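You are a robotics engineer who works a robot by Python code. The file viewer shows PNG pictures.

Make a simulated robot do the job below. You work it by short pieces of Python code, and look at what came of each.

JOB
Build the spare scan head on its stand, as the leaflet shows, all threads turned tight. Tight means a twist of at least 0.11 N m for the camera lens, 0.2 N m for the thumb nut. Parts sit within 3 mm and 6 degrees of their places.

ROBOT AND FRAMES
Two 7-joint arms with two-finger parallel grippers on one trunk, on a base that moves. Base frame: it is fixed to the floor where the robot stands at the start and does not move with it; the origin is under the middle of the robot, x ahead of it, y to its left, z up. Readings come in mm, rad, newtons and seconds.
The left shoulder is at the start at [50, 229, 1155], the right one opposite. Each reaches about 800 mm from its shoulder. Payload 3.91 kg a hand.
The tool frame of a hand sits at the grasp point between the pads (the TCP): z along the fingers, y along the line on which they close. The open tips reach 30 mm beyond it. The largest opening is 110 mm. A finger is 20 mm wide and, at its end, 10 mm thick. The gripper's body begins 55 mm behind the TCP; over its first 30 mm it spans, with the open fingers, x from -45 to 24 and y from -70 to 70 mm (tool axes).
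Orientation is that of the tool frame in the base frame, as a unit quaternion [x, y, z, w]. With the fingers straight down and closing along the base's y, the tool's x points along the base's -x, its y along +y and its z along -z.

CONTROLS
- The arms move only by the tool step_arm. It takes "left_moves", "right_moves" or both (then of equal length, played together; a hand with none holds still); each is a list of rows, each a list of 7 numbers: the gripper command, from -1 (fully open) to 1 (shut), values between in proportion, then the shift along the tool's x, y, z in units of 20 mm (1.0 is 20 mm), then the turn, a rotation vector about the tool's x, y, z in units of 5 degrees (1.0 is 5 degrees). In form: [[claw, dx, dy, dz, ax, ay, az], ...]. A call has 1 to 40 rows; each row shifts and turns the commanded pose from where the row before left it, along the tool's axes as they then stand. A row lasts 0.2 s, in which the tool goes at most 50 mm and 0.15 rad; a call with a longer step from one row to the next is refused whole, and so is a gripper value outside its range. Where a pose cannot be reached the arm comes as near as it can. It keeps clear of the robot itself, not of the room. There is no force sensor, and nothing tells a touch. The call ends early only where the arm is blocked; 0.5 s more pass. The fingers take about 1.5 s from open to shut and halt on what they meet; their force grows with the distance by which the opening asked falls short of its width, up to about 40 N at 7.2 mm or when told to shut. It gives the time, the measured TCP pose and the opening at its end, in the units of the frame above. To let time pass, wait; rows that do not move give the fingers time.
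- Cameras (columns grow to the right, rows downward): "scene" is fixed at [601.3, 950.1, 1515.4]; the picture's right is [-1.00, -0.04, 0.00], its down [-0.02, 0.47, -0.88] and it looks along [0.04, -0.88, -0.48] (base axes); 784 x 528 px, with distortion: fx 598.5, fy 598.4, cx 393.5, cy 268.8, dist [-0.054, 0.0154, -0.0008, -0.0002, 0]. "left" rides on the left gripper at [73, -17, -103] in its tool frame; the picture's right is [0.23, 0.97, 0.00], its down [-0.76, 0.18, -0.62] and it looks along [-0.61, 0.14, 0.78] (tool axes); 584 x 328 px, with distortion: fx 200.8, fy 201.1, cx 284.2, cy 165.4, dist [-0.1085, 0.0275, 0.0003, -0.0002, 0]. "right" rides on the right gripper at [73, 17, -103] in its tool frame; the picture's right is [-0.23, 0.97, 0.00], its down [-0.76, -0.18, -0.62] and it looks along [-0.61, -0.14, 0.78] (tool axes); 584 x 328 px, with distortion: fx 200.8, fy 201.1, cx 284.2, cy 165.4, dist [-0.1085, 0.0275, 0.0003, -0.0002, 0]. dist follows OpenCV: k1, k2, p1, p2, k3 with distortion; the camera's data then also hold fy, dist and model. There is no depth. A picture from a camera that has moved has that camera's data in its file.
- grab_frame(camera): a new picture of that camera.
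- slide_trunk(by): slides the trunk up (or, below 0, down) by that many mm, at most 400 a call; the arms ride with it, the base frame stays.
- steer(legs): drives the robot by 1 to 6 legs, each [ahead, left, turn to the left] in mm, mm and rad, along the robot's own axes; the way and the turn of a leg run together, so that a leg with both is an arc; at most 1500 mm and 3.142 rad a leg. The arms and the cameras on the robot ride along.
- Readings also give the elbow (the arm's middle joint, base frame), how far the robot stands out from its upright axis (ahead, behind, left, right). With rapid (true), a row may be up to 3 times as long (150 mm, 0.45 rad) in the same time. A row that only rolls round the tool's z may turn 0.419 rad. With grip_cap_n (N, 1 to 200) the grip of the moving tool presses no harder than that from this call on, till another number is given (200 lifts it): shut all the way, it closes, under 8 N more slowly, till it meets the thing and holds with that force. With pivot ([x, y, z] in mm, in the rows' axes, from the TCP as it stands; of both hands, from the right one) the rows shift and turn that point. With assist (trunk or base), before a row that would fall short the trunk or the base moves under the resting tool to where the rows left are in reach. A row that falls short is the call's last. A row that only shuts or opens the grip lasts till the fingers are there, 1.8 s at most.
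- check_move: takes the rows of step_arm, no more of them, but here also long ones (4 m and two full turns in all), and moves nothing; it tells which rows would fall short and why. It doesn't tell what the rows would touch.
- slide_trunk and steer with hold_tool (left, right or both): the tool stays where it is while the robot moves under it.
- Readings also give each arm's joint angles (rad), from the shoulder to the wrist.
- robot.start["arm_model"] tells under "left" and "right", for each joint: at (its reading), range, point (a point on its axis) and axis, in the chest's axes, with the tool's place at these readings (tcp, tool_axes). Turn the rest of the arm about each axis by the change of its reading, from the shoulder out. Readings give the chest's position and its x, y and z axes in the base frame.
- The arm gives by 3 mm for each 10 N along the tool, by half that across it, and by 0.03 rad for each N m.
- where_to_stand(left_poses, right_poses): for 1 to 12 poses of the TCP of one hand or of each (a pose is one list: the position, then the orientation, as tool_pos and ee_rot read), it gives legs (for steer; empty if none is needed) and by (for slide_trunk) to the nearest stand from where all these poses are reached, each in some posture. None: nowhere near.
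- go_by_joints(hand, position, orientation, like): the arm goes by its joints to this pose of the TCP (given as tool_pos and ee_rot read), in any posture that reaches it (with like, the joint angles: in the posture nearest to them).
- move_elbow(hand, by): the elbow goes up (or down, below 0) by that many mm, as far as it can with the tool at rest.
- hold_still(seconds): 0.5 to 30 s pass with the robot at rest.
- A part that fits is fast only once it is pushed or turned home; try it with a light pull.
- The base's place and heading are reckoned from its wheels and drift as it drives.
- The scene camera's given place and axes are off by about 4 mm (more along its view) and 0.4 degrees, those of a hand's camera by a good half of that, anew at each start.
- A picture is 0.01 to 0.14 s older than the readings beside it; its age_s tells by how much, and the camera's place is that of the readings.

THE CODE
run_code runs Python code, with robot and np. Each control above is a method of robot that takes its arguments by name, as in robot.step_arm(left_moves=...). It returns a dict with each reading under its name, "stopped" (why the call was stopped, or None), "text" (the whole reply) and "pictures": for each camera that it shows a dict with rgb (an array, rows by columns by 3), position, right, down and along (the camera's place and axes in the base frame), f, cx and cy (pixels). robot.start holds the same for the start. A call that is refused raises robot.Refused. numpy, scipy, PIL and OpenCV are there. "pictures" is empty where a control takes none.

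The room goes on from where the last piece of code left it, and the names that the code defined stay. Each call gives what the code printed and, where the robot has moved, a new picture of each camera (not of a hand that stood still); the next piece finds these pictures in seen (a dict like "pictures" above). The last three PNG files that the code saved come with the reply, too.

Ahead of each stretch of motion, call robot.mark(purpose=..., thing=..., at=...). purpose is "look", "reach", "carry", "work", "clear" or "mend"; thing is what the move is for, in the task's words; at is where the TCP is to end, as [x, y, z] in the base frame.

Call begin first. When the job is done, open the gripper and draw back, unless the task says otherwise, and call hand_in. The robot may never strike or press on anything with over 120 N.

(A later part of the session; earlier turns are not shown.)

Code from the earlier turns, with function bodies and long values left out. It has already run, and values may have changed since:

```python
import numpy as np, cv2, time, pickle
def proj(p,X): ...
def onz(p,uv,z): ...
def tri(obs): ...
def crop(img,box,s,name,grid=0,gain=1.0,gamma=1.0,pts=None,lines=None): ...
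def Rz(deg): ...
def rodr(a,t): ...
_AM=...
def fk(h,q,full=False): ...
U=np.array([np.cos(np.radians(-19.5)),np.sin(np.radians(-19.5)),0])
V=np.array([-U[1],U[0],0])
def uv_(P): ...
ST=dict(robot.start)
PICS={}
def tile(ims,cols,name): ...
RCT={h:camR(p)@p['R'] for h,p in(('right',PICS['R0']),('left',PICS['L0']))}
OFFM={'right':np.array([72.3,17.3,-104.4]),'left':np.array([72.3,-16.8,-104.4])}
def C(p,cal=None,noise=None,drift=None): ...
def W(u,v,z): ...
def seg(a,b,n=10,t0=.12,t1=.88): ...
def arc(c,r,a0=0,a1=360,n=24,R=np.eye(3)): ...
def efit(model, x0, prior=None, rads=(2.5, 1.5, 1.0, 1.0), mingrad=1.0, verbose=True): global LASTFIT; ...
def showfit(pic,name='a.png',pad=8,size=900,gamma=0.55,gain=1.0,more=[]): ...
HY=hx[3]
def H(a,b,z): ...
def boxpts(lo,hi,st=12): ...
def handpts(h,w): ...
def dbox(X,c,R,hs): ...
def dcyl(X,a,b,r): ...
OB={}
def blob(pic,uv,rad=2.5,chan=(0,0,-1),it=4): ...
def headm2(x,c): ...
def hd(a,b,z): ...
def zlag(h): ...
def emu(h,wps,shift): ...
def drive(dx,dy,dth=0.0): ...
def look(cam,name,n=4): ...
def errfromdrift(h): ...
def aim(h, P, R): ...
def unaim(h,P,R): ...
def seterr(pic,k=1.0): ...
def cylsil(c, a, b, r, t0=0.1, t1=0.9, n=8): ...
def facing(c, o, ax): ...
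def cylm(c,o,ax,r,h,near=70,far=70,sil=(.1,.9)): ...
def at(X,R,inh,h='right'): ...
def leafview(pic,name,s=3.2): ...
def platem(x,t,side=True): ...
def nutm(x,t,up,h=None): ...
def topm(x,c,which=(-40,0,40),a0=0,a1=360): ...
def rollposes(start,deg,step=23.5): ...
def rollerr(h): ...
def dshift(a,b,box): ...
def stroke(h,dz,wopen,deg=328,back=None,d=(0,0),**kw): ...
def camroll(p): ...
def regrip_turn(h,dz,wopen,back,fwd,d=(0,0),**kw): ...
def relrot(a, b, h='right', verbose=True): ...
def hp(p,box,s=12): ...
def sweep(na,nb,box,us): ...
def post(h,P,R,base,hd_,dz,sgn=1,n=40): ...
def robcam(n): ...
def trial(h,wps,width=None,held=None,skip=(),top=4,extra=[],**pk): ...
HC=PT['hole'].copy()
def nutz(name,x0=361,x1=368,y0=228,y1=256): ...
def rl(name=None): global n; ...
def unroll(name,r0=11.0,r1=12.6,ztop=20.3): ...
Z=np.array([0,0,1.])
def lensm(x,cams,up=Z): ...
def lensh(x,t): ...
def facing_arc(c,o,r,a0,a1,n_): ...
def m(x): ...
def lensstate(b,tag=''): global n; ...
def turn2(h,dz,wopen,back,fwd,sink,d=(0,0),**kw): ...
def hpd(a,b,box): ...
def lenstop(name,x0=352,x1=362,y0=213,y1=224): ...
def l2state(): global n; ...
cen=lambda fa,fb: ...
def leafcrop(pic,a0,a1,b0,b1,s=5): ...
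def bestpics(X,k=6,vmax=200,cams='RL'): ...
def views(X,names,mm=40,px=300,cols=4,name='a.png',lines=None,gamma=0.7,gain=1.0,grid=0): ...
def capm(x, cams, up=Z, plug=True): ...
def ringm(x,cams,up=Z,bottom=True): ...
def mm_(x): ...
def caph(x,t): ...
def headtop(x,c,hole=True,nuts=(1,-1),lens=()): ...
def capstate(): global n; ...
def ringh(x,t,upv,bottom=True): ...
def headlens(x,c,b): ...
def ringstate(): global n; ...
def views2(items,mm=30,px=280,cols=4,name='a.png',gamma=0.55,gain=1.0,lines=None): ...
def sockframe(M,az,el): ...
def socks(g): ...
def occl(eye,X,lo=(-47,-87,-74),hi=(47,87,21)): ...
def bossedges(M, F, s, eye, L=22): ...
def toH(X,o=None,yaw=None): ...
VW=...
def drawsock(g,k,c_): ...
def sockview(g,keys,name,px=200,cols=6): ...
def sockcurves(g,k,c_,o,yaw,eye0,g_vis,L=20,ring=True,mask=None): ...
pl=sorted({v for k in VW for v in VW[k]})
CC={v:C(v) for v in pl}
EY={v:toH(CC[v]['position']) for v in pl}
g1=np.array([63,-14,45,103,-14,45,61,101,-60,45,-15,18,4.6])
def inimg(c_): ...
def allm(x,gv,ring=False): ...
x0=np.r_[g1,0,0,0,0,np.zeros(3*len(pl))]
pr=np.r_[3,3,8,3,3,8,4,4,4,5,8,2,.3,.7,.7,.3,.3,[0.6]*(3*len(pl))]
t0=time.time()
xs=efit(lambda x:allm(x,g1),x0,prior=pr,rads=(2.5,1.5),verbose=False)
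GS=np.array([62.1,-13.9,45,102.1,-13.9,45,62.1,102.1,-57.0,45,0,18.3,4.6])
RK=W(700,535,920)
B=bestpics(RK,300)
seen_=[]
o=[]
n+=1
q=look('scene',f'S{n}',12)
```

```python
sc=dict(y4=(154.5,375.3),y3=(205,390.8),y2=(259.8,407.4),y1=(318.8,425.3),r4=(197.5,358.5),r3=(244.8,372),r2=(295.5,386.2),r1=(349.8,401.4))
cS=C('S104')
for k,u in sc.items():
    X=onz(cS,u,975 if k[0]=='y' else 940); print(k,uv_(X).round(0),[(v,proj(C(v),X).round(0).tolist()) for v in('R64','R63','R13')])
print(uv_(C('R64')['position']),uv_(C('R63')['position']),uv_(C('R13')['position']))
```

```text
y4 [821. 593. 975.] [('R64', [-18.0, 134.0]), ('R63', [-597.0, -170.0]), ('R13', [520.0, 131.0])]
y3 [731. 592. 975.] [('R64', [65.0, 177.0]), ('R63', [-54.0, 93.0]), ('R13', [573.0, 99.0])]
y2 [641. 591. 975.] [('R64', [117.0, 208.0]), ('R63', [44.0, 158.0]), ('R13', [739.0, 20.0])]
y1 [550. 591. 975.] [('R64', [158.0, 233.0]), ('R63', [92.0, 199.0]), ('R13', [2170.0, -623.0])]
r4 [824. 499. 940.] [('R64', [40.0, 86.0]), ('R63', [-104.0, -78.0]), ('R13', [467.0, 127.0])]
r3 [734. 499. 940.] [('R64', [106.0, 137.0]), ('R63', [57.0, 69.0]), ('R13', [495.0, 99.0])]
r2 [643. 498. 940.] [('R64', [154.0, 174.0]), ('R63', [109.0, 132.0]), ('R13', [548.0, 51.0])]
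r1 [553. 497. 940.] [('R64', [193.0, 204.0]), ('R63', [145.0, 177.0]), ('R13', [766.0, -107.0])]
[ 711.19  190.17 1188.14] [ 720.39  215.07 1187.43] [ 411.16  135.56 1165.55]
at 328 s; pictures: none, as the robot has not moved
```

```python
ob={'R64':dict(r4=(39,92.5),r3=(104.5,141.5),r2=(152.5,179),y3=(64.3,178.5),y2=(116,210)),
    'R63':dict(r3=(54.5,73.5),r2=(106.6,135.5),r1=(143,179.6),y2=(43.6,159)),
    'R13':dict(r4=(470,127.5),r3=(499.7,99),r2=(556.5,50),y4=(520.7,131.6),y3=(575.3,99.6))}
TOP={}
for k in sc:
    O=[(cS,blob('S104',sc[k],3.2,chan=(1,1,1)))]+[(C(v),np.array(ob[v][k],float)) for v in ob if k in ob[v]]
    if len(O)>1:
        X,e=tri(O); TOP[k]=X; print(k,uv_(X),np.abs(e).max().round(2),len(O))
```

```text
y4 [820.   593.28 975.76] 0.2 2
y3 [730.17 592.81 976.35] 0.64 3
y2 [639.63 592.65 976.26] 0.69 3
r4 [820.2  503.6  944.24] 0.52 3
r3 [730.42 502.49 944.15] 0.64 4
r2 [640.77 501.83 944.71] 0.94 4
r1 [550.31 501.7  944.2 ] 0.1 2
at 328 s; pictures: none, as the robot has not moved
```

```python
STK={}
for i in range(4):
    STK[f'y{i+1}']=W(550.1+90*i,592.2+0.36*i,976.1); STK[f'r{i+1}']=W(550.4+90*i,501.8+0.4*i,944.3)
def stalkm(x,k,c,parts='shc'):
    # x: r shaft, r collar, collar bottom z, collar height, cap r, rim bottom below top, rim top below top, dx,dy
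    t=STK[k]+[x[7],x[8],0]; b=np.r_[t[:2],x[2]]; F=facing(c,b,Z); out=[]
    if 's' in parts: out+=cylsil(c,b+Z*(x[3]+6),b+Z*(x[3]+(45 if k[0]=='y' else 16)),x[0],n=6)
    if 'c' in parts: out+=cylsil(c,b,b+Z*x[3],x[1],.2,.8,n=4)+[(c,arc(b,x[1],-60,60,8,F))]
    if 'h' in parts: out+=[(c,arc(t-Z*x[5],x[4],-75,-25,6,F)),(c,arc(t-Z*x[5],x[4],25,75,6,F)),(c,arc(t-Z*x[6],x[4],-50,50,10,F))]+cylsil(c,t-Z*x[5],t-Z*x[6],x[4],.2,.8,n=3)
    return out
x0=np.array([5.5,8,858,14,33,20,12,0,0.])
xk=efit(lambda x:sum([stalkm(x,k,cS) for k in('y1','y2','y3','y4','r1')],[]),x0,prior=[2,2,6,4,4,6,6,1,1],rads=(3,2,1.5,1))
showfit('S104','a.png',size=1200)
```

```text
fit [  6.44   8.65 860.58  14.    33.31  16.48  16.48  -0.48   0.35] sd [0.05 0.08 0.3  4.   0.07 0.29 0.31 0.1  0.24]
  per-curve mean/rms/used [(0.1, 0.11, 6), (0.15, 0.13, 6), (0.05, 0.08, 4), (0.4, 0.17, 4), (-0.1, 0.19, 8), (-0.45, 0.32, 6), (-0.45, 0.19, 6), (-0.05, 0.51, 10), (0.0, 0.0, 3), (0.1, 0.0, 3), (0.1, 0.09, 6), (0.05, 0.11, 6), (0.1, 0.11, 4), (0.3, 0.16, 4), (-0.05, 0.12, 8), (-0.35, 0.37, 6), (-0.1, 0.3, 6), (0.35, 0.46, 10), (0.0, 0.0, 3), (0.2, 0.0, 3), (-0.05, 0.05, 6), (-0.1, 0.05, 6), (0.0, 0.07, 4), (0.15, 0.12, 4), (0.05, 0.14, 8), (-0.2, 0.46, 6), (-0.05, 0.36, 6), (0.5, 0.47, 8), (-0.1, 0.0, 3), (-0.1, 0.0, 3), (-0.15, 0.07, 6), (-0.1, 0.08, 6), (0.0, 0.04, 4), (-0.05, 0.35, 4), (0.15, 0.09, 8), (0.0, 0.43, 5), (0.1, 0.41, 6), (0.5, 0.27, 5), (-0.1, 0.0, 3), (0.0, 0.0, 3), (-0.3, 0.0, 6), (-0.15, 0.07, 6), (-0.2, 0.0, 4), (-0.3, 0.04, 4), (-0.2, 0.16, 8), (-0.65, 0.65, 4), (-0.5, 0.37, 6), (0.2, 0.44, 6), (-0.1, 0.0, 3), (-0.2, 0.0, 3)]
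at 328 s; pictures: a.png
```

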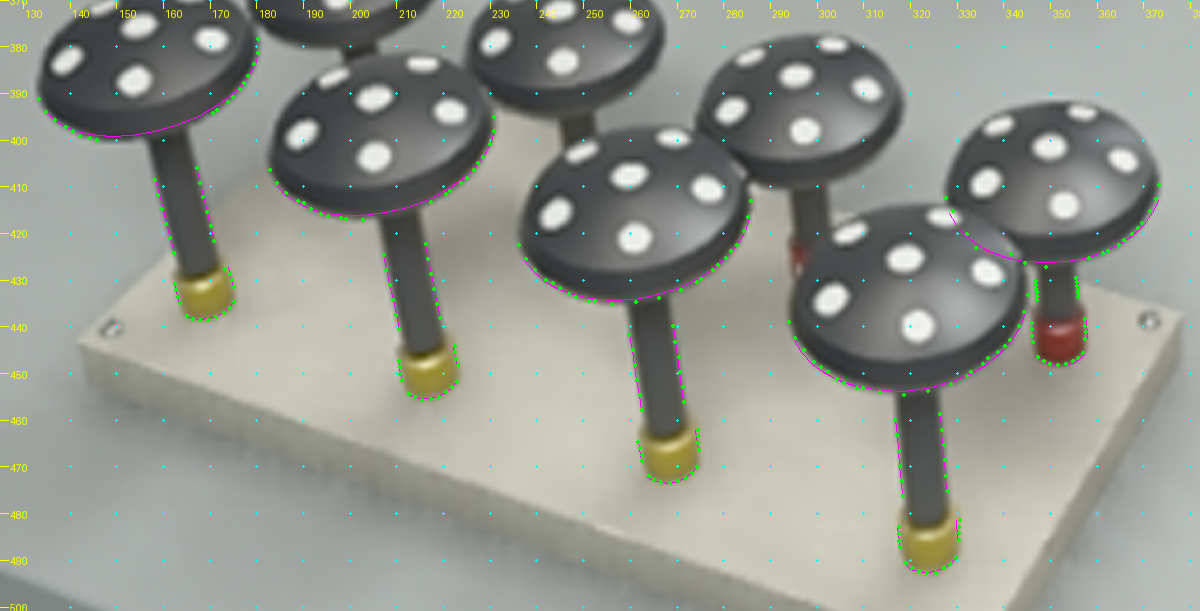

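```python
print({k:v for k,v in ST.items() if k not in('text',)})
print(sorted({(round(uv_(np.r_[p_['base'][:2],0])[0]),round(uv_(np.r_[p_['base'][:2],0])[1]),round(np.degrees(p_['base'][2])+19.5)) for p_ in PICS.values() if 'base' in p_}))
for u_ in [(142,443.5),(334.5,512),(378,437)]: print(uv_(onz(cS,u_,860.3)))
def boxlines(lo,hi,R=np.eye(3),o=np.zeros(3)):
    L=[]; c=[lo,hi]
    for ax in range(3):
        for i in(0,1):
            for j in(0,1):
                a=np.zeros(3); b=np.zeros(3); o1,o2=[k for k in range(3) if k!=ax]
                a[o1]=b[o1]=c[i][o1]; a[o2]=b[o2]=c[j][o2]; a[ax]=lo[ax]; b[ax]=hi[ax]; L.append(o+np.array([a,b])@R)
    return L
def handlines(h):
    s=1 if h=='right' else -1
    return boxlines([-24,-60,-125],[24,60,-55])+boxlines([-24,-24,-26],[24,24,2],RCT[h],OFFM[h])+boxlines([-45,-35,-120],[-24,35,-57])
ims=[]
for r_,s_ in(('R97','S97'),('R93','S93'),('R84','S84')):
    c_=C(r_); cs_=C(s_); u=proj(cs_,c_['P']+c_['R']@[25,0,-90]); L=[proj(cs_,c_['P']+l@c_['R'].T) for l in handlines('right')]
    for LL in(None,L): ims.append(crop(PICS[s_],(u[0]-40,u[1]-50,u[0]+40,u[1]+45),5,None,gamma=.6,lines=LL))
tile([ims[i] for i in(0,2,4,1,3,5)],3,'a.png')
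```

```text
{'stopped': None, 't': 327.7, 'left_tool_pos': [384.8, 50.7, 1280.2], 'left_ee_rot': [-0.294, 0.956, 0.001, -0.001], 'left_width': 109.9, 'left_joint angles': [1.988, 0.553, -1.157, 2.082, 2.225, -1.899, 1.717], 'left_elbow': [248.3, 293.7, 1362.0], 'right_tool_pos': [703.7, -31.4, 1082.8], 'right_ee_rot': [-0.583, 0.812, 0.002, 0.002], 'right_width': 44.1, 'right_joint angles': [1.548, 0.625, -1.449, 1.634, -1.583, 1.674, -2.782], 'right_elbow': [695.1, -330.8, 1238.8], 'trunk travel left (down, up)': [-463.0, 40.0], 'robot x, y, heading': [214.1, -184.2, 0.593], 'stands out': [543.0, 295.0, 443.0, 459.0], 'chest position': [213.0, -182.1, 1243.6], 'chest axes': [[0.8271, 0.562, -0.0001], [-0.562, 0.8271, 0.0], [0.0001, 0.0, 1.0]], 'pictures': {'scene': {'position': array([ 601.3,  950.1, 1515.4]), 'right': array([-1.  , -0.04,  0.  ]), 'down': array([-0.02,  0.47, -0.88]), 'along': array([ 0.04, -0.88, -0.48]), 'f': 598.5, 'cx': 393.5, 'cy': 268.8, 'fy': 598.4, 'dist': array([-0.05,  0.02, -0.  , -0.  ,  0.  ]), 'model': 'radial', 'age_s': 0.097, 'rgb': array([[[ 77,  86,  90],
        [ 79,  88,  92],
        [ 80,  88,  92],
        ...,
        [ 94, 104, 104],
        [ 88,  98,  99],
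        [ 91, 101, 103]],

       [[ 78,  86,  90],
        [ 77,  86,  90],
        [ 78,  87,  90],
        ...,
        [ 88,  98,  99],
        [ 87,  96,  98],
        [ 87,  96,  98]],

       [[ 78,  86,  90],
        [ 78,  86,  90],
        [ 78,  86,  90],
        ...,
        [ 85,  94,  96],
        [ 84,  92,  94],
        [103, 111, 113]],

       ...,

       [[ 38,  42,  45],
        [ 37,  42,  45],
        [ 39,  44,  46],
        ...,
        [128, 131, 124],
        [129, 132, 125],
        [130, 132, 125]],

       [[ 39,  43,  46],
        [ 38,  42,  46],
        [ 39,  43,  46],
        ...,
        [129, 132, 125],
        [130, 132, 125],
        [130, 133, 125]],

       [[ 38,  44,  46],
        [ 40,  44,  46],
        [ 39,  43,  45],
        ...,
        [128, 131, 124],
        [129, 133, 125],
        [128, 134, 124]]], shape=(528, 784, 3), dtype=uint8)}, 'right': {'position': array([ 233.4, -159.1, 1366.9]), 'right': array([ 0.23,  0.97, -0.  ]), 'down': array([ 0.76, -0.18,  0.62]), 'along': array([ 0.61, -0.14, -0.78]), 'f': 200.8, 'cx': 284.2, 'cy': 165.4, 'fy': 201.1, 'dist': array([-0.11,  0.03,  0.  , -0.  ,  0.  ]), 'model': 'radial', 'age_s': 0.024, 'rgb': array([[[104, 106, 101],
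        [104, 107, 101],
        [104, 107, 102],
        ...,
        [ 40,  61,  78],
        [ 41,  62,  79],
        [ 40,  61,  79]],

       [[103, 106, 101],
        [105, 108, 103],
        [105, 108, 103],
        ...,
        [ 39,  60,  76],
        [ 40,  61,  77],
        [ 39,  61,  77]],

       [[104, 107, 103],
        [103, 107, 102],
        [105, 107, 103],
        ...,
        [ 39,  60,  76],
        [ 40,  61,  77],
        [ 40,  62,  78]],

       ...,

       [[ 56,  61,  62],
        [ 56,  61,  62],
        [ 55,  61,  61],
        ...,
        [ 42,  46,  48],
        [ 42,  46,  48],
        [ 40,  45,  47]],

       [[ 56,  62,  62],
        [ 55,  61,  61],
        [ 56,  61,  62],
        ...,
        [ 42,  46,  49],
        [ 41,  45,  48],
        [ 41,  45,  47]],

       [[ 54,  61,  61],
        [ 55,  62,  63],
        [ 56,  62,  63],
        ...,
        [ 42,  46,  48],
        [ 41,  45,  48],
        [ 43,  47,  50]]], shape=(328, 584, 3), dtype=uint8)}, 'left': {'position': array([ 198.8,   80.7, 1293. ]), 'right': array([-0.23,  0.97,  0.  ]), 'down': array([0.76, 0.18, 0.62]), 'along': array([ 0.61,  0.14, -0.78]), 'f': 200.8, 'cx': 284.2, 'cy': 165.4, 'fy': 201.1, 'dist': array([-0.11,  0.03,  0.  , -0.  ,  0.  ]), 'model': 'radial', 'age_s': 0.044, 'rgb': array([[[18, 19, 21],
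        [18, 19, 21],
        [19, 19, 21],
        ...,
        [71, 61, 44],
        [73, 63, 46],
        [77, 66, 48]],

       [[17, 18, 20],
        [18, 19, 21],
        [18, 19, 20],
        ...,
        [73, 63, 47],
        [75, 65, 47],
        [76, 65, 48]],

       [[17, 19, 21],
        [17, 18, 20],
        [19, 21, 22],
        ...,
        [76, 66, 49],
        [76, 66, 48],
        [77, 67, 49]],

       ...,

       [[38, 60, 59],
        [36, 58, 57],
        [36, 57, 57],
        ...,
        [24, 33, 32],
        [20, 30, 29],
        [21, 32, 30]],

       [[37, 59, 58],
        [37, 59, 58],
        [36, 57, 56],
        ...,
        [23, 32, 30],
        [23, 32, 31],
        [22, 31, 30]],

       [[36, 60, 58],
        [35, 57, 56],
        [36, 57, 57],
        ...,
        [23, 32, 31],
        [23, 32, 31],
        [21, 30, 29]]], shape=(328, 584, 3), dtype=uint8)}}, 'arm_model': {'left': {'at': [1.98479, 0.55414, -1.1582, 2.08514, 2.2225, -1.89787, 1.71915], 'range': [[-1.15192, 2.96706], [-0.40143, 2.56563], [-2.56563, 2.56563], [0.03491, 2.51327], [-2.86234, 2.86234], [-2.00713, 2.00713], [-3.00197, 3.00197]], 'point': [[50.0, 164.6, 0.0], [50.0, 229.0, 0.0], [122.4, 277.9, 31.8], [296.9, 376.6, 117.3], [299.9, 288.1, 159.5], [271.5, 96.9, 224.8], [271.5, 97.0, 169.8]], 'axis': [[0.0, -1.0, 0.0], [-0.4023, 0.0, 0.9155], [-0.7785, -0.5262, -0.3421], [0.5617, -0.341, -0.7538], [0.1392, 0.9371, -0.3202], [-0.9891, 0.1472, 0.0009], [0.0007, -0.0013, 1.0]], 'slides': [False, False, False, False, False, False, False], 'tcp': [271.4, 97.2, 34.8], 'tool_axes': [[-1.0, -0.0006, 0.0007], [-0.0006, 1.0, 0.0013], [-0.0007, 0.0013, -1.0]]}, 'right': {'at': [2.28464, 0.7676, -1.38474, 1.86419, -0.81507, 2.00992, -1.81689], 'range': [[-1.15192, 2.96706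], [-0.40143, 2.56563], [-2.56563, 2.56563], [0.03491, 2.51327], [-2.86234, 2.86234], [-2.00713, 2.00713], [-3.00197, 3.00197]], 'point': [[50.0, -164.6, 0.0], [50.0, -229.0, 0.0], [100.6, -293.6, 43.8], [226.5, -430.1, 157.8], [260.4, -355.1, 211.0], [305.4, -176.0, 297.8], [305.4, -176.0, 242.8]], 'axis': [[0.0, -1.0, 0.0], [0.6547, 0.0, -0.7559], [0.5439, -0.6944, 0.4711], [-0.7405, -0.1331, 0.6587], [0.2205, 0.8778, 0.4253], [-0.9699, 0.2437, 0.0], [0.0, 0.0001, -1.0]], 'slides': [False, False, False, False, False, False, False], 'tcp': [305.4, -176.0, 107.8], 'tool_axes': [[-1.0, 0.0, 0.0], [0.0, 1.0, 0.0001], [0.0, 0.0001, -1.0]]}}, "right joints allow a turn about the tool's z of": [5.76, -0.175], 'stopped in leg 1': "the robot was blocked (the scanner: something stands in the base's way); the commanded pose is now the measured one"}
[(4, 3, 19), (125, -48, 41), (126, -48, 41), (252, -46, 41), (253, -46, 41), (263, -102, 53)]
[845.47 625.39 860.3 ]
[517.35 623.17 860.3 ]
[520.04 472.92 860.3 ]
at 328 s; pictures: a.png
```

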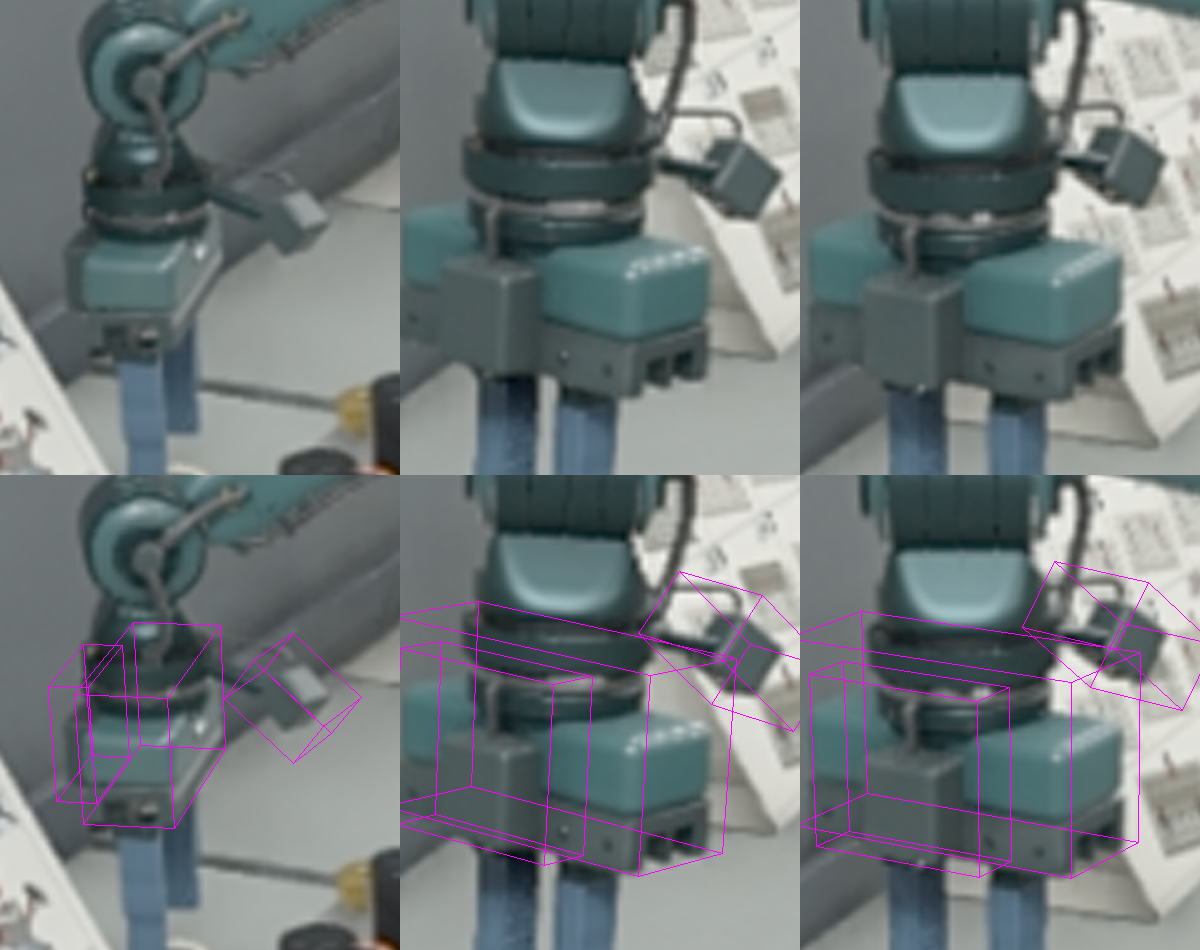

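```python
src='''
def rodv(a,t):
    K=np.array([[0,-a[2],a[1]],[a[2],0,-a[0]],[-a[1],a[0],0]]); t=np.asarray(t)[...,None,None]; return np.eye(3)+np.sin(t)*K+(1-np.cos(t))*(K@K)
def ang1(a,p,q):
    p=p-(p@a)[...,None]*a; q=q-(q@a)[...,None]*a; return np.arctan2(np.cross(p,q)@a,(p*q).sum(-1))
def dec3(a1,a2,a3,R):
    # R = e^a1 e^a2 e^a3 ; two solutions, shape (2,...,3)
    v=R@a3; k=a1@a2; A=a1@a3-k*(a2@a3); B=a1@np.cross(a2,a3); Cc=v@a1-k*(a2@a3)
    ph=np.arctan2(B,A); d=np.arccos(np.clip(Cc/np.hypot(A,B),-1,1)); out=[]
    for t2 in(ph+d,ph-d):
        R2=rodv(a2,t2); t1=ang1(a1,R2@a3,v); R3=np.swapaxes(rodv(a1,t1)@R2,-1,-2)@R
        b=np.cross(a3,a2); b/=np.linalg.norm(b); t3=ang1(a3,np.broadcast_to(b,v.shape),R3@b); out.append(np.stack([t1,t2,t3],-1))
    return np.array(out)
_T4={}
for _h in _AM:
    m=_AM[_h]; q4=np.linspace(0.3,2.8,500); w=(rodv(m['ax'][3],q4-m['at'][3])@(m['pt'][5]-m['pt'][3]))+m['pt'][3]-m['pt'][1]; _T4[_h]=(np.linalg.norm(w,axis=1)[::-1],q4[::-1])
def aik(h,P,R,N=48):
    # all postures for a pose in the chest frame: q (M,7), margins (M,7), elbow (M,3), wrist
    m=_AM[h]; S=m['pt'][1]; Wc=P+R@(m['R'].T@(m['pt'][5]-m['tcp'])); d=Wc-S; D=np.linalg.norm(d); T4=_T4[h]
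    if D>T4[0].max() or D<T4[0].min(): return None
    q4=np.interp(D,*T4); R4=rodr(m['ax'][3],q4-m['at'][3]); w=R4@(m['pt'][5]-m['pt'][3])+m['pt'][3]-S; w/=np.linalg.norm(w); nn=d/D
    ax=np.cross(w,nn); R0=rodr(ax/np.linalg.norm(ax),np.arctan2(np.linalg.norm(ax),w@nn))
    Rs=rodv(nn,np.arange(N)*2*np.pi/N)@R0; E=S+Rs@(m['pt'][3]-S)
    A=dec3(*m['ax'][:3],Rs); Bw=dec3(*m['ax'][4:],np.swapaxes(Rs@R4,-1,-2)@(R@m['R'].T))
    Q=np.concatenate([np.concatenate([A[i]+m['at'][:3],np.full((N,1),q4),Bw[j]+m['at'][4:]],1) for i in(0,1) for j in(0,1)])
    mid=m['rng'].mean(1); Q=(Q-mid+np.pi)%(2*np.pi)-np.pi+mid
    return Q,np.minimum(Q-m['rng'][:,0],m['rng'][:,1]-Q),np.tile(E,(4,1)),Wc
def stalkpose(O,k,e,s,th,zg=22):
    # tool pose that holds a stalk (shoulder O, axis k to its head) at s, wrist on the side e
    t=np.radians(th); z=-k*np.cos(t)-e*np.sin(t); x=-k*np.sin(t)+e*np.cos(t); R=np.c_[x,np.cross(z,x),z]; return O+k*s-z*zg,R
def handpts(h,w):
    s=1 if h=='right' else -1; L=[]; lab=[]
    def a(P,n): L.append(P); lab.extend([n]*len(P))
    for g in(-1,1):
        a(boxpts([-10,w/2,5],[10,w/2+10,30],5)*[1,g,1],'tip'); a(boxpts([-10,w/2,-55],[10,w/2+17,5],8)*[1,g,1],'finger')
    a(boxpts([-24,-60,-110],[24,60,-55]),'body'); a(boxpts([-45,-22,-110],[-24,22,-57]),'box')
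    a(boxpts([-23,-15,-27],[23,15,2])@RCT[h]+OFFM[h],'camera'); a(boxpts([24,-10+s*12,-150],[85,10+s*12,-120]),'bracket')
    a(np.concatenate([arc([0,0,z],48,n=16) for z in range(-240,-100,20)]),'wrist')
    return np.concatenate(L),np.array(lab)
def stalkpts(Ln):
    # in the stalk frame, z to the head
    return np.concatenate([arc([0,0,-16],3.5,n=4),arc([0,0,0],8.5,n=8),arc([0,0,14],8.5,n=8)]+[arc([0,0,z],6.3,n=4) for z in np.arange(24,Ln-17,12)]+[arc([0,0,Ln-16.5],33.3,n=20),arc([0,0,Ln-9],33.3,n=20),arc([0,0,Ln-3],18,n=10),[[0,0,Ln]]])
def dstalk(X,O,k,Ln): return np.minimum(np.minimum(dcyl(X,O,O+k*14,8.5),dcyl(X,O,O+k*(Ln-16),6.3)),np.minimum(dcyl(X,O+k*(Ln-16.5),O+k*(Ln-7),33.3),dcyl(X,O+k*(Ln-10),O+k*Ln,21)))
'''
open('lib7.py','w').write(src); exec(src)
for h_ in('left','right'):
    q_=np.array(ST[h_+'_joint angles']); P_,R_=fk(h_,q_); Q,Mg,E,Wc=aik(h_,P_,R_,360); i=np.abs(Q-q_).max(1).argmin(); print(q_,Q[i]); 
t0=time.time(); [aik('left',P_*[1,-1,1],R_) for i in range(100)]; print((time.time()-t0)/100,_T4['left'][0][[0,-1]],np.interp([2.51,2.4],_T4['left'][1][::-1],_T4['left'][0][::-1]))
LEN={'y':115.6,'r':83.8}; ZR=860.5
SK={k:(HC+Rz(HY)@M,Rz(HY)@F) for k,(M,F) in socks(GS).items()}
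OB['table']=lambda X:dbox(X,W(790,-400,820),np.c_[U,V,Z],np.array([330,1080,20]))
OB['rack']=lambda X:dbox(X,W(682,548.5,850),np.c_[U,V,Z],np.array([165,76,10.4]))
OB['lens1']=lambda X:np.minimum(dcyl(X,H(0,40,19),H(0,40,55),15),dcyl(X,H(0,40,19),H(0,40,32),23))
OB['lensR']=lambda X:np.minimum(dcyl(X,H(0,-40,19),H(0,-40,55),15),dcyl(X,H(0,-40,19),H(0,-40,32),23))
OB['boss']=lambda X:np.min([dbox(X,M-F[:,2]*18,F,np.array([9.2,9.2,18])) for M,F in SK.values()],0)
OB['stand']=lambda X:np.minimum(dcyl(X,H(0,0,-187),H(0,0,-170),102),dcyl(X,H(0,0,-187),H(0,0,-70),22))
WHERE={k:(np.r_[STK[k][:2],ZR],Z,LEN[k[0]]) for k in STK}
for k in WHERE: OB[k]=(lambda k:lambda X:dstalk(X,*WHERE[k]))(k)
print(list(OB))
```

```text
[ 1.99  0.55 -1.16  2.08  2.23 -1.9   1.72] [ 1.99  0.55 -1.16  2.08  2.22 -1.9   1.72]
[ 1.55  0.62 -1.45  1.63 -1.58  1.67 -2.78] [ 1.54  0.62 -1.44  1.63 -1.59  1.68 -2.78]
0.004344136714935303 [143.44 609.19] [227.68 258.5 ]
['leaflet', 'table', 'wall', 'ledge', 'head', 'studs', 'mod1', 'lens1', 'lensR', 'cap', 'rack', 'boss', 'stand', 'y1', 'r1', 'y2', 'r2', 'y3', 'r3', 'y4', 'r4']
at 328 s; pictures: none, as the robot has not moved
```

```python
GR={'y':(46,63),'r':(29.5,59)}
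def setstate(rack,sock):
    # rack: names still in the rack; sock: sockets that are filled
    for k in list(OB):
        if k in STK or k.startswith('s_'): OB.pop(k)
    for k in rack: OB[k]=(lambda a:lambda X:dstalk(X,*a))((np.r_[STK[k][:2],ZR],Z,LEN[k[0]]))
    for k in sock: OB['s_'+k]=(lambda a:lambda X:dstalk(X,*a))((SK[k][0],SK[k][1][:,2],LEN['y' if len(k)==2 else 'r']))
def pickpose(k,al,s=None,th=None,zg=22):
    s0,t0=GR[k[0]]; e=U*np.cos(np.radians(al))+V*np.sin(np.radians(al)); return stalkpose(np.r_[STK[k][:2],ZR],Z,e,s0 if s is None else s,t0 if th is None else th,zg)
def inspose(k,ph,out=0,s=None,th=None,zg=22):
    M,F=SK[k]; s0,t0=GR['y' if len(k)==2 else 'r']; e=F[:,1]*np.cos(np.radians(ph))+F[:,0]*np.sin(np.radians(ph)); return stalkpose(M+F[:,2]*out,F[:,2],e,s0 if s is None else s,t0 if th is None else th,zg)
def mincl(h,poses,w,skip):
    Pn,lab=handpts(h,w); X=np.concatenate([P+Pn@R.T for P,R in poses]); best=(1e9,None)
    for k,f in OB.items():
        if k in skip: continue
        d=f(X); i=d.argmin()
        if d[i]<best[0]: best=(round(float(d[i])),k+'/'+lab[i%len(lab)])
    return best
OPT={}
ys=['y1','y2','y3','y4']; rs=['r1','r2','r3','r4']; CO=['NL','FL','NR','FR']; MI=['N','F','L','R']
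for h_ in('left',):
  for i,k in enumerate(ys+rs):
    setstate((ys+rs)[i:],CO if k[0]=='r' else CO); row={}
    for al in range(0,360,15):
        P_,R_=pickpose(k,al); row[al]=mincl(h_,[(P_,R_),(P_-R_[:,2]*40,R_),(P_+Z*30,R_)],32,(k,))
    OPT[k]=row; print(k,[(a,c[0]) for a,c in row.items() if c[0]>=7])
  for k in CO+MI:
    setstate(rs,[x for x in (CO if k in CO else CO+MI) if x!=k]); row={}
    for ph in range(-105,106,15):
        P_,R_=inspose(k,ph); row[ph]=mincl(h_,[(P_,R_),(P_-R_[:,2]*40,R_),inspose(k,ph,30)],32,('boss',))
    OPT[k]=row; print(k,[(a,c[0]) for a,c in row.items() if c[0]>=7],row[0])
```

```text
y1 [(75, 10), (90, 25), (105, 31), (120, 34), (135, 32), (150, 29), (165, 29), (180, 26), (195, 20)]
y2 [(75, 10), (90, 25), (105, 31), (120, 34), (135, 32), (150, 29), (165, 18)]
y3 [(75, 10), (90, 25), (105, 31), (120, 34), (135, 32), (150, 27), (165, 17)]
y4 [(0, 12), (15, 19), (30, 29), (45, 31), (60, 34), (75, 34), (90, 34), (105, 34), (120, 34), (135, 32), (150, 27), (165, 17), (345, 19)]
r1 [(75, 12), (90, 17), (105, 17), (120, 17), (135, 17), (150, 17), (165, 17), (180, 17), (195, 17), (210, 17), (225, 17)]
r2 [(75, 12), (90, 17), (105, 17), (120, 15), (135, 11), (150, 14), (165, 17), (180, 17), (195, 17), (210, 17)]
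r3 [(75, 12), (90, 17), (105, 17), (120, 15), (135, 11), (150, 11), (165, 11), (180, 11), (195, 14)]
r4 [(0, 17), (15, 17), (30, 17), (45, 17), (60, 17), (75, 17), (90, 17), (105, 17), (120, 15), (135, 11), (150, 11), (165, 11), (180, 11), (195, 14), (210, 17), (225, 17), (345, 17)]
NL [(-75, 12), (-60, 41), (-45, 58), (-30, 59), (-15, 60), (0, 60), (15, 60), (30, 59), (45, 58), (60, 58), (75, 58), (90, 58), (105, 34)] (60, 'head/tip')
FL [(-30, 53), (-15, 60), (0, 60), (15, 60), (30, 59), (45, 58), (60, 39), (75, 8)] (60, 'head/tip')
NR [(-105, 33), (-90, 58), (-75, 58), (-60, 58), (-45, 58), (-30, 59), (-15, 60), (0, 60), (15, 60), (30, 59), (45, 58), (60, 58), (75, 58), (90, 58), (105, 14)] (60, 'head/tip')
FR [(-105, 14), (-90, 58), (-75, 58), (-60, 58), (-45, 58), (-30, 59), (-15, 60), (0, 60), (15, 60), (30, 53)] (60, 'head/tip')
N [(-90, 11), (-75, 9), (-30, 18), (-15, 20), (0, 24), (15, 20), (30, 18), (45, 16), (90, 11)] (24, 'mod1/finger')
F [(-90, 11), (-75, 9), (-30, 18), (-15, 20), (0, 24), (15, 20), (30, 18), (45, 16), (90, 11)] (24, 'mod1/finger')
L [(-90, 9), (-75, 12), (-60, 14), (-45, 16), (-30, 18), (-15, 20), (0, 24), (15, 20), (30, 18), (45, 16), (60, 14), (75, 12), (90, 11), (105, 7)] (24, 'mod1/finger')
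R [(-90, 9), (-75, 12), (-60, 14), (-45, 16), (-30, 18), (-15, 20), (0, 24), (15, 20), (30, 18), (45, 16), (60, 14), (75, 12), (90, 11), (105, 7)] (24, 'mod1/finger')
at 328 s; pictures: none, as the robot has not moved
```

```python
def chestof(u,v,hdg,z):
    Rc=Rz(hdg-19.5); return W(u,v,z),Rc
def okpost(h,res,br=None):
    Q,Mg,E,Wc=res; s=1 if h=='left' else -1
    mid=(E+Wc)/2
    def out(X): return np.maximum(X[...,0]-190,s*X[...,1]-235)
    g=(out(E)>0)&(out(mid)>0)&(E[:,2]>Wc[2]-200)
    if br is not None: g&=(Q[:,5]*br>0)
    return g
def score(h,P,R,ch,N=24):
    res=aik(h,ch[1].T@(P-ch[0]),ch[1].T@R,N)
    if res is None: return np.array([-1.,-1])
    Q,Mg,E,Wc=res; g=okpost(h,res); m=np.minimum(Mg.min(1),(Q[:,3]-0.3)); o=[]
    for br in(1,-1):
        k=g&(Q[:,5]*br>0)&(Q[:,2]<0.6); o.append(m[k].max() if k.any() else -1)
    return np.array(o)
TASK={}
for k in ys+rs: TASK[k]=[(a,)+pickpose(k,a) for a,c in OPT[k].items() if c[0]>=11 and 90<=a<=225 and a%30==0]
for k in CO+MI: TASK[k]=[(a,)+inspose(k,a) for a in((-30,0,30) if k in CO else (-30,0,30))]
RES=[]; t0=time.time()
for h_,vs,hs in(('left',(0,75,150,225,300),(-45,-25,-5,15)),('right',(300,375,450,525),(-10,15,40))):
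    for v_ in vs:
        for hg in hs:
            for z_ in(1130,1245):
                ch=chestof(250,v_,hg,z_); S={k:np.max([score(h_,P_,R_,ch) for a,P_,R_ in TASK[k]],0) for k in TASK}
                RES.append((h_,v_,hg,z_,S))
print(time.time()-t0)
for key,nm in((lambda S:min(max(v) for v in S.values()),'any'),(lambda S:min(v[0] for v in S.values()),'+'),(lambda S:min(v[1] for v in S.values()),'-')):
    print(nm)
    for r in sorted(RES,key=lambda r:-key(r[4]))[:5]: print('  ',r[:4],round(key(r[4]),2),' '.join(f'{k}:{v[0]:.2f}/{v[1]:.2f}' for k,v in r[4].items()))
```

```text
8.265397787094116
any
   ('left', 0, -5, 1130) 0.19 y1:0.56/0.49 y2:0.69/0.56 y3:0.80/0.69 y4:0.40/0.40 r1:0.62/0.39 r2:0.78/0.45 r3:0.82/0.60 r4:0.93/0.93 NL:0.39/0.32 FL:0.60/0.60 NR:0.33/0.39 FR:0.19/0.19 N:0.42/0.42 F:0.59/0.66 L:0.22/0.22 R:0.45/0.65
   ('left', 75, -25, 1245) 0.18 y1:0.20/0.17 y2:0.46/0.27 y3:0.57/0.35 y4:0.42/0.42 r1:0.52/0.20 r2:0.77/0.24 r3:0.80/0.38 r4:0.88/0.65 NL:0.18/0.18 FL:0.70/0.70 NR:0.31/0.41 FR:0.23/0.35 N:0.29/0.29 F:0.40/0.40 L:0.42/0.26 R:0.54/0.60
   ('left', 0, -25, 1130) 0.13 y1:0.30/0.26 y2:0.37/0.37 y3:0.64/0.64 y4:0.47/0.47 r1:0.43/0.23 r2:0.55/0.36 r3:0.60/0.50 r4:0.65/0.62 NL:0.13/0.13 FL:0.62/0.56 NR:0.34/0.34 FR:0.17/0.22 N:0.18/0.18 F:0.45/0.47 L:0.30/0.30 R:0.43/0.43
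   ('left', 75, -25, 1130) 0.09 y1:0.37/0.23 y2:0.48/0.38 y3:0.54/0.50 y4:0.65/0.64 r1:0.50/0.23 r2:0.50/0.27 r3:0.59/0.44 r4:0.80/0.55 NL:0.09/0.09 FL:0.74/0.61 NR:0.34/0.38 FR:0.19/0.25 N:0.27/0.27 F:0.46/0.46 L:0.30/0.29 R:0.48/0.50
   ('left', 150, -25, 1245) 0.04 y1:0.43/0.22 y2:0.58/0.25 y3:0.74/0.36 y4:0.78/0.39 r1:0.76/0.22 r2:0.77/0.28 r3:0.84/0.49 r4:0.87/0.77 NL:0.04/0.04 FL:0.70/0.70 NR:0.28/0.35 FR:0.17/0.30 N:0.47/0.47 F:0.51/0.51 L:0.32/0.15 R:0.49/0.63
+
   ('left', 0, -5, 1130) 0.19 y1:0.56/0.49 y2:0.69/0.56 y3:0.80/0.69 y4:0.40/0.40 r1:0.62/0.39 r2:0.78/0.45 r3:0.82/0.60 r4:0.93/0.93 NL:0.39/0.32 FL:0.60/0.60 NR:0.33/0.39 FR:0.19/0.19 N:0.42/0.42 F:0.59/0.66 L:0.22/0.22 R:0.45/0.65
   ('left', 75, -25, 1245) 0.18 y1:0.20/0.17 y2:0.46/0.27 y3:0.57/0.35 y4:0.42/0.42 r1:0.52/0.20 r2:0.77/0.24 r3:0.80/0.38 r4:0.88/0.65 NL:0.18/0.18 FL:0.70/0.70 NR:0.31/0.41 FR:0.23/0.35 N:0.29/0.29 F:0.40/0.40 L:0.42/0.26 R:0.54/0.60
   ('left', 0, -25, 1130) 0.13 y1:0.30/0.26 y2:0.37/0.37 y3:0.64/0.64 y4:0.47/0.47 r1:0.43/0.23 r2:0.55/0.36 r3:0.60/0.50 r4:0.65/0.62 NL:0.13/0.13 FL:0.62/0.56 NR:0.34/0.34 FR:0.17/0.22 N:0.18/0.18 F:0.45/0.47 L:0.30/0.30 R:0.43/0.43
   ('left', 75, -25, 1130) 0.09 y1:0.37/0.23 y2:0.48/0.38 y3:0.54/0.50 y4:0.65/0.64 r1:0.50/0.23 r2:0.50/0.27 r3:0.59/0.44 r4:0.80/0.55 NL:0.09/0.09 FL:0.74/0.61 NR:0.34/0.38 FR:0.19/0.25 N:0.27/0.27 F:0.46/0.46 L:0.30/0.29 R:0.48/0.50
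   ('left', 150, -25, 1245) 0.04 y1:0.43/0.22 y2:0.58/0.25 y3:0.74/0.36 y4:0.78/0.39 r1:0.76/0.22 r2:0.77/0.28 r3:0.84/0.49 r4:0.87/0.77 NL:0.04/0.04 FL:0.70/0.70 NR:0.28/0.35 FR:0.17/0.30 N:0.47/0.47 F:0.51/0.51 L:0.32/0.15 R:0.49/0.63
-
   ('left', 0, -5, 1130) 0.19 y1:0.56/0.49 y2:0.69/0.56 y3:0.80/0.69 y4:0.40/0.40 r1:0.62/0.39 r2:0.78/0.45 r3:0.82/0.60 r4:0.93/0.93 NL:0.39/0.32 FL:0.60/0.60 NR:0.33/0.39 FR:0.19/0.19 N:0.42/0.42 F:0.59/0.66 L:0.22/0.22 R:0.45/0.65
   ('left', 75, -25, 1245) 0.17 y1:0.20/0.17 y2:0.46/0.27 y3:0.57/0.35 y4:0.42/0.42 r1:0.52/0.20 r2:0.77/0.24 r3:0.80/0.38 r4:0.88/0.65 NL:0.18/0.18 FL:0.70/0.70 NR:0.31/0.41 FR:0.23/0.35 N:0.29/0.29 F:0.40/0.40 L:0.42/0.26 R:0.54/0.60
   ('left', 0, -25, 1130) 0.13 y1:0.30/0.26 y2:0.37/0.37 y3:0.64/0.64 y4:0.47/0.47 r1:0.43/0.23 r2:0.55/0.36 r3:0.60/0.50 r4:0.65/0.62 NL:0.13/0.13 FL:0.62/0.56 NR:0.34/0.34 FR:0.17/0.22 N:0.18/0.18 F:0.45/0.47 L:0.30/0.30 R:0.43/0.43
   ('left', 75, -25, 1130) 0.09 y1:0.37/0.23 y2:0.48/0.38 y3:0.54/0.50 y4:0.65/0.64 r1:0.50/0.23 r2:0.50/0.27 r3:0.59/0.44 r4:0.80/0.55 NL:0.09/0.09 FL:0.74/0.61 NR:0.34/0.38 FR:0.19/0.25 N:0.27/0.27 F:0.46/0.46 L:0.30/0.29 R:0.48/0.50
   ('left', 150, -25, 1245) 0.04 y1:0.43/0.22 y2:0.58/0.25 y3:0.74/0.36 y4:0.78/0.39 r1:0.76/0.22 r2:0.77/0.28 r3:0.84/0.49 r4:0.87/0.77 NL:0.04/0.04 FL:0.70/0.70 NR:0.28/0.35 FR:0.17/0.30 N:0.47/0.47 F:0.51/0.51 L:0.32/0.15 R:0.49/0.63
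at 328 s; pictures: none, as the robot has not moved
```

```python
for k in ys+rs: TASK[k]=[(a,)+pickpose(k,a) for a,c in OPT[k].items() if c[0]>=11 and 90<=a<=225]
for k in CO+MI: TASK[k]=[(a,)+inspose(k,a) for a in(-45,-30,-15,0,15,30,45) if OPT[k][a][0]>=15]
RES=[]; t0=time.time()
for u_ in(215,250):
  for v_ in(-30,10,50,90):
    for hg in(-30,-20,-10,0,10):
        for z_ in(1090,1140,1190,1245):
            ch=chestof(u_,v_,hg,z_); S={k:np.max([score('left',P_,R_,ch) for a,P_,R_ in TASK[k]],0) for k in TASK}
            RES.append((u_,v_,hg,z_,S))
print(time.time()-t0)
for key,nm in((lambda S:min(v[0] for v in S.values()),'+'),(lambda S:min(v[1] for v in S.values()),'-')):
    print(nm)
    for r in sorted(RES,key=lambda r:-key(r[4]))[:8]: print('  ',r[:4],round(key(r[4]),2),' '.join(f'{k}:{v[0 if nm=="+" else 1]:.2f}' for k,v in r[4].items()))
def bestq(h,P,R,ch,br,N=72):
    res=aik(h,ch[1].T@(P-ch[0]),ch[1].T@R,N)
    if res is None: return None
    Q,Mg,E,Wc=res; m=np.minimum(Mg.min(1),Q[:,3]-0.3); k=okpost(h,res,br)&(Q[:,2]<0.6)
    if not k.any(): return None
    i=np.where(k)[0][m[k].argmax()]; return round(m[i],2),Q[i],uv_(ch[0]+ch[1]@E[i]).round(0)
r=sorted(RES,key=lambda r:-min(v[1] for v in r[4].values()))[0]; ch=chestof(*r[:4])
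for k in TASK:
    for br in(-1,1):
        o=[(bestq('left',P_,R_,ch,br),a) for a,P_,R_ in TASK[k]]; o=sorted([x for x in o if x[0]],key=lambda x:-x[0][0]); print(k,br,o[0][1],*o[0][0],[(a,b[0]) for b,a in o[1:4]])
```

```text
44.04040813446045
+
   (250, 50, -20, 1245) 0.29 y1:0.46 y2:0.66 y3:0.75 y4:0.81 r1:0.65 r2:0.80 r3:0.79 r4:0.91 NL:0.43 FL:0.72 NR:0.31 FR:0.29 N:0.32 F:0.49 L:0.46 R:0.60
   (215, 50, -20, 1245) 0.27 y1:0.59 y2:0.80 y3:0.86 y4:0.71 r1:0.68 r2:0.82 r3:0.91 r4:0.85 NL:0.53 FL:0.68 NR:0.32 FR:0.27 N:0.38 F:0.56 L:0.41 R:0.60
   (215, 50, -30, 1245) 0.26 y1:0.39 y2:0.38 y3:0.77 y4:0.71 r1:0.42 r2:0.69 r3:0.82 r4:0.87 NL:0.48 FL:0.73 NR:0.30 FR:0.29 N:0.26 F:0.47 L:0.50 R:0.60
   (215, 90, -30, 1245) 0.26 y1:0.33 y2:0.49 y3:0.68 y4:0.71 r1:0.50 r2:0.66 r3:0.78 r4:0.84 NL:0.41 FL:0.82 NR:0.30 FR:0.26 N:0.35 F:0.48 L:0.48 R:0.57
   (250, 10, -10, 1190) 0.26 y1:0.65 y2:0.76 y3:0.80 y4:0.77 r1:0.71 r2:0.80 r3:0.92 r4:0.90 NL:0.52 FL:0.70 NR:0.35 FR:0.26 N:0.37 F:0.57 L:0.43 R:0.54
   (250, 90, -20, 1245) 0.26 y1:0.47 y2:0.77 y3:0.85 y4:0.89 r1:0.72 r2:0.82 r3:0.93 r4:0.94 NL:0.35 FL:0.80 NR:0.28 FR:0.26 N:0.40 F:0.52 L:0.36 R:0.57
   (250, 10, -20, 1245) 0.25 y1:0.44 y2:0.69 y3:0.88 y4:0.53 r1:0.52 r2:0.80 r3:0.85 r4:0.88 NL:0.54 FL:0.63 NR:0.35 FR:0.32 N:0.25 F:0.45 L:0.46 R:0.59
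   (250, 10, -10, 1245) 0.25 y1:0.77 y2:0.84 y3:0.74 y4:0.61 r1:0.77 r2:0.89 r3:0.96 r4:1.01 NL:0.59 FL:0.63 NR:0.31 FR:0.25 N:0.38 F:0.56 L:0.41 R:0.62
-
   (250, 10, -10, 1245) 0.29 y1:0.30 y2:0.49 y3:0.56 y4:0.61 r1:0.37 r2:0.55 r3:0.76 r4:1.01 NL:0.40 FL:0.75 NR:0.42 FR:0.29 N:0.38 F:0.73 L:0.38 R:0.65
   (250, 10, -10, 1190) 0.29 y1:0.40 y2:0.52 y3:0.57 y4:0.77 r1:0.33 r2:0.40 r3:0.67 r4:0.99 NL:0.37 FL:0.71 NR:0.44 FR:0.29 N:0.37 F:0.72 L:0.43 R:0.62
   (215, -30, -10, 1190) 0.29 y1:0.52 y2:0.56 y3:0.69 y4:0.30 r1:0.38 r2:0.53 r3:0.71 r4:1.07 NL:0.47 FL:0.58 NR:0.41 FR:0.29 N:0.45 F:0.70 L:0.39 R:0.64
   (250, -30, -10, 1245) 0.28 y1:0.38 y2:0.46 y3:0.59 y4:0.28 r1:0.34 r2:0.50 r3:0.78 r4:1.01 NL:0.50 FL:0.68 NR:0.41 FR:0.32 N:0.32 F:0.77 L:0.43 R:0.61
   (215, 10, -20, 1190) 0.28 y1:0.29 y2:0.47 y3:0.64 y4:0.54 r1:0.35 r2:0.40 r3:0.58 r4:0.82 NL:0.44 FL:0.63 NR:0.40 FR:0.28 N:0.34 F:0.72 L:0.43 R:0.61
   (215, -30, -20, 1190) 0.27 y1:0.34 y2:0.48 y3:0.66 y4:0.36 r1:0.32 r2:0.49 r3:0.61 r4:0.90 NL:0.48 FL:0.57 NR:0.36 FR:0.27 N:0.30 F:0.76 L:0.47 R:0.59
   (215, 10, -10, 1245) 0.27 y1:0.33 y2:0.41 y3:0.82 y4:0.42 r1:0.39 r2:0.56 r3:0.94 r4:1.07 NL:0.50 FL:0.73 NR:0.44 FR:0.27 N:0.48 F:0.86 L:0.42 R:0.66
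   (215, 50, -20, 1190) 0.27 y1:0.31 y2:0.49 y3:0.62 y4:0.67 r1:0.30 r2:0.38 r3:0.50 r4:0.75 NL:0.40 FL:0.74 NR:0.42 FR:0.27 N:0.39 F:0.70 L:0.37 R:0.63
y1 -1 135 0.35 [ 0.24  1.59 -1.84  0.96 -2.31 -1.53 -2.65] [ 391.  533. 1232.] [(150, np.float64(0.3)), (120, np.float64(0.26)), (165, np.float64(0.22))]
y1 1 180 0.77 [ 0.05  1.8  -1.74  1.67  1.65  1.2   0.15] [ 386.  530. 1296.] [(165, np.float64(0.75)), (195, np.float64(0.66)), (150, np.float64(0.65))]
y2 -1 150 0.49 [ 0.36  1.64 -1.69  1.12 -2.27 -1.16 -2.52] [ 390.  533. 1246.] [(135, np.float64(0.48)), (165, np.float64(0.35))]
y2 1 165 0.84 [ 0.18  1.73 -1.57  1.39  1.23  0.99  0.43] [ 388.  532. 1274.] [(150, np.float64(0.82)), (135, np.float64(0.48))]
y3 -1 150 0.59 [-0.27  0.95  0.56  0.89  2.12 -1.17 -1.61] [ 354.  487. 1076.] [(165, np.float64(0.56))]
y3 1 165 0.91 [ 0.49  1.61 -1.56  1.21  0.96  0.75  0.67] [ 397.  532. 1239.] [(150, np.float64(0.59))]
y4 -1 165 0.61 [-0.04  0.95  0.33  0.91  2.01 -0.81 -1.37] [ 396.  477. 1069.] []
y4 1 165 0.61 [-0.04  0.95  0.33  0.91 -1.13  0.81  1.78] [ 396.  477. 1069.] []
r1 -1 105 0.37 [-0.78  1.    0.6   1.12  2.25 -1.63 -2.08] [ 287.  507. 1120.] [(90, np.float64(0.33)), (210, np.float64(0.31)), (195, np.float64(0.27))]
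r1 1 135 0.81 [ 0.2   1.75 -1.69  1.47  0.79  1.15  0.3 ] [ 383.  532. 1281.] [(150, np.float64(0.77)), (120, np.float64(0.75)), (165, np.float64(0.7))]
r2 -1 120 0.59 [-0.56  0.99  0.51  1.1   2.23 -1.42 -1.85] [ 315.  500. 1100.] [(195, np.float64(0.45)), (210, np.float64(0.42)), (105, np.float64(0.4))]
r2 1 135 0.89 [ 0.44  1.67 -1.62  1.34  0.56  1.    0.6 ] [ 387.  534. 1255.] [(150, np.float64(0.82)), (165, np.float64(0.78)), (180, np.float64(0.62))]
r3 -1 135 0.8 [-0.29  0.93  0.44  1.1   2.05 -1.2  -1.59] [ 350.  483. 1070.] [(150, np.float64(0.69)), (195, np.float64(0.66)), (180, np.float64(0.58))]
r3 1 150 0.96 [ 0.33  1.6  -1.32  1.36  0.67  0.68  0.71] [ 401.  531. 1238.] [(165, np.float64(0.91)), (135, np.float64(0.8)), (180, np.float64(0.78))]
r4 -1 165 1.01 [-0.05  0.62  0.57  1.31  1.33 -0.9  -0.97] [377. 413. 999.] [(180, np.float64(0.99)), (195, np.float64(0.92)), (225, np.float64(0.92))]
r4 1 165 1.01 [-0.12  1.37 -0.47  1.31  0.14  0.25  1.21] [ 401.  523. 1173.] [(150, np.float64(0.75)), (180, np.float64(0.7)), (135, np.float64(0.36))]
NL -1 -45 0.45 [ 1.46  1.76 -1.95  1.92  2.41 -1.12  2.46] [ 352.  537. 1242.] [(-30, np.float64(0.4)), (-15, np.float64(0.21)), (0, np.float64(0.04))]
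NL 1 -45 0.59 [ 1.46  1.76 -1.95  1.92 -0.73  1.12 -0.68] [ 352.  537. 1242.] [(-30, np.float64(0.4)), (-15, np.float64(0.21)), (0, np.float64(0.04))]
FL -1 45 0.75 [ 0.36  1.2  -0.44  1.42  2.11 -1.23  0.58] [ 448.  498. 1139.] [(30, np.float64(0.73)), (15, np.float64(0.67)), (0, np.float64(0.53))]
FL 1 15 0.7 [ 1.55  1.16 -1.85  1.33 -0.95  1.31 -2.23] [ 525.  475. 1237.] [(30, np.float64(0.67)), (45, np.float64(0.54)), (0, np.float64(0.53))]
NR -1 15 0.42 [ 1.78  0.05 -2.06  1.93  1.67 -1.59 -0.44] [ 640.  171. 1299.] [(0, np.float64(0.39)), (30, np.float64(0.34)), (-15, np.float64(0.23))]
NR 1 30 0.34 [ 1.79 -0.06 -2.14  1.71 -1.24  1.64  2.46] [ 631.  138. 1301.] [(15, np.float64(0.33)), (45, np.float64(0.22)), (-15, np.float64(0.15))]
FR -1 -15 0.34 [ 1.68 -0.04 -2.22  0.92  1.96 -1.66  0.29] [ 638.  146. 1268.] [(0, np.float64(0.34)), (-30, np.float64(0.29)), (15, np.float64(0.27))]
FR 1 -30 0.29 [ 1.67 -0.11 -2.24  0.95 -1.35  1.72 -2.66] [ 632.  124. 1262.] [(-45, np.float64(0.18)), (-15, np.float64(0.18)), (15, np.float64(0.09))]
N -1 30 0.38 [ 2.    0.61 -2.13  2.13  1.89 -1.59 -1.93] [ 608.  345. 1345.] [(15, np.float64(0.36)), (45, np.float64(0.36)), (0, np.float64(0.32))]
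N 1 30 0.38 [ 2.    0.61 -2.13  2.13 -1.25  1.59  1.21] [ 608.  345. 1345.] [(15, np.float64(0.36)), (45, np.float64(0.36)), (0, np.float64(0.32))]
F -1 45 0.73 [ 0.91  1.12 -0.86  1.78  1.77 -1.23  0.18] [ 510.  473. 1163.] [(30, np.float64(0.62)), (0, np.float64(0.57)), (15, np.float64(0.56))]
F 1 0 0.57 [ 1.72  0.94 -1.77  1.95 -1.75  1.37 -1.93] [ 574.  429. 1271.] [(15, np.float64(0.56)), (-15, np.float64(0.54)), (-30, np.float64(0.42))]
L -1 0 0.38 [-0.74  2.15  0.54  2.1   1.68 -1.34  2.63] [ 514.  454. 1365.] [(-15, np.float64(0.34)), (-30, np.float64(0.3)), (15, np.float64(0.24))]
L 1 0 0.41 [-0.74  2.15  0.54  2.1  -1.46  1.34 -0.52] [ 514.  454. 1365.] [(-15, np.float64(0.38)), (-30, np.float64(0.3)), (15, np.float64(0.24))]
R -1 15 0.72 [ 1.71  0.69 -1.78  1.8   1.94 -1.29 -0.53] [ 616.  364. 1276.] [(30, np.float64(0.62)), (0, np.float64(0.52)), (45, np.float64(0.42))]
R 1 30 0.62 [ 1.77  0.57 -1.93  1.58 -0.92  1.39  2.28] [ 628.  330. 1292.] [(15, np.float64(0.47)), (45, np.float64(0.45)), (-30, np.float64(0.24))]
at 328 s; pictures: none, as the robot has not moved
```

```python
crop(PICS['S104'],(420,200,720,528),3.2,'a.png',gamma=0.6,grid=20)
for nm,u_,z_ in(('leg foot',(478,470),0),('leg2',(487,450),0),('toe',(486,522),20),('knee R',(483,400),520),('knee L',(578,480),520)): print(nm,uv_(onz(cS,u_,z_)).round(0))
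for k in('R93','R99','R86','R13'): pass
tile([crop(PICS[k],(0,0,584,328),1.0,None,gamma=.7) for k in('R86','R76','R99','R93')],2,'b.png')
```

```text
leg foot [ 520. -321.    0.]
leg2 [ 516. -421.    0.]
toe [ 440. -115.   20.]
knee R [474. -65. 520.]
knee L [217. 110. 520.]
at 328 s; pictures: a.png, b.png
```

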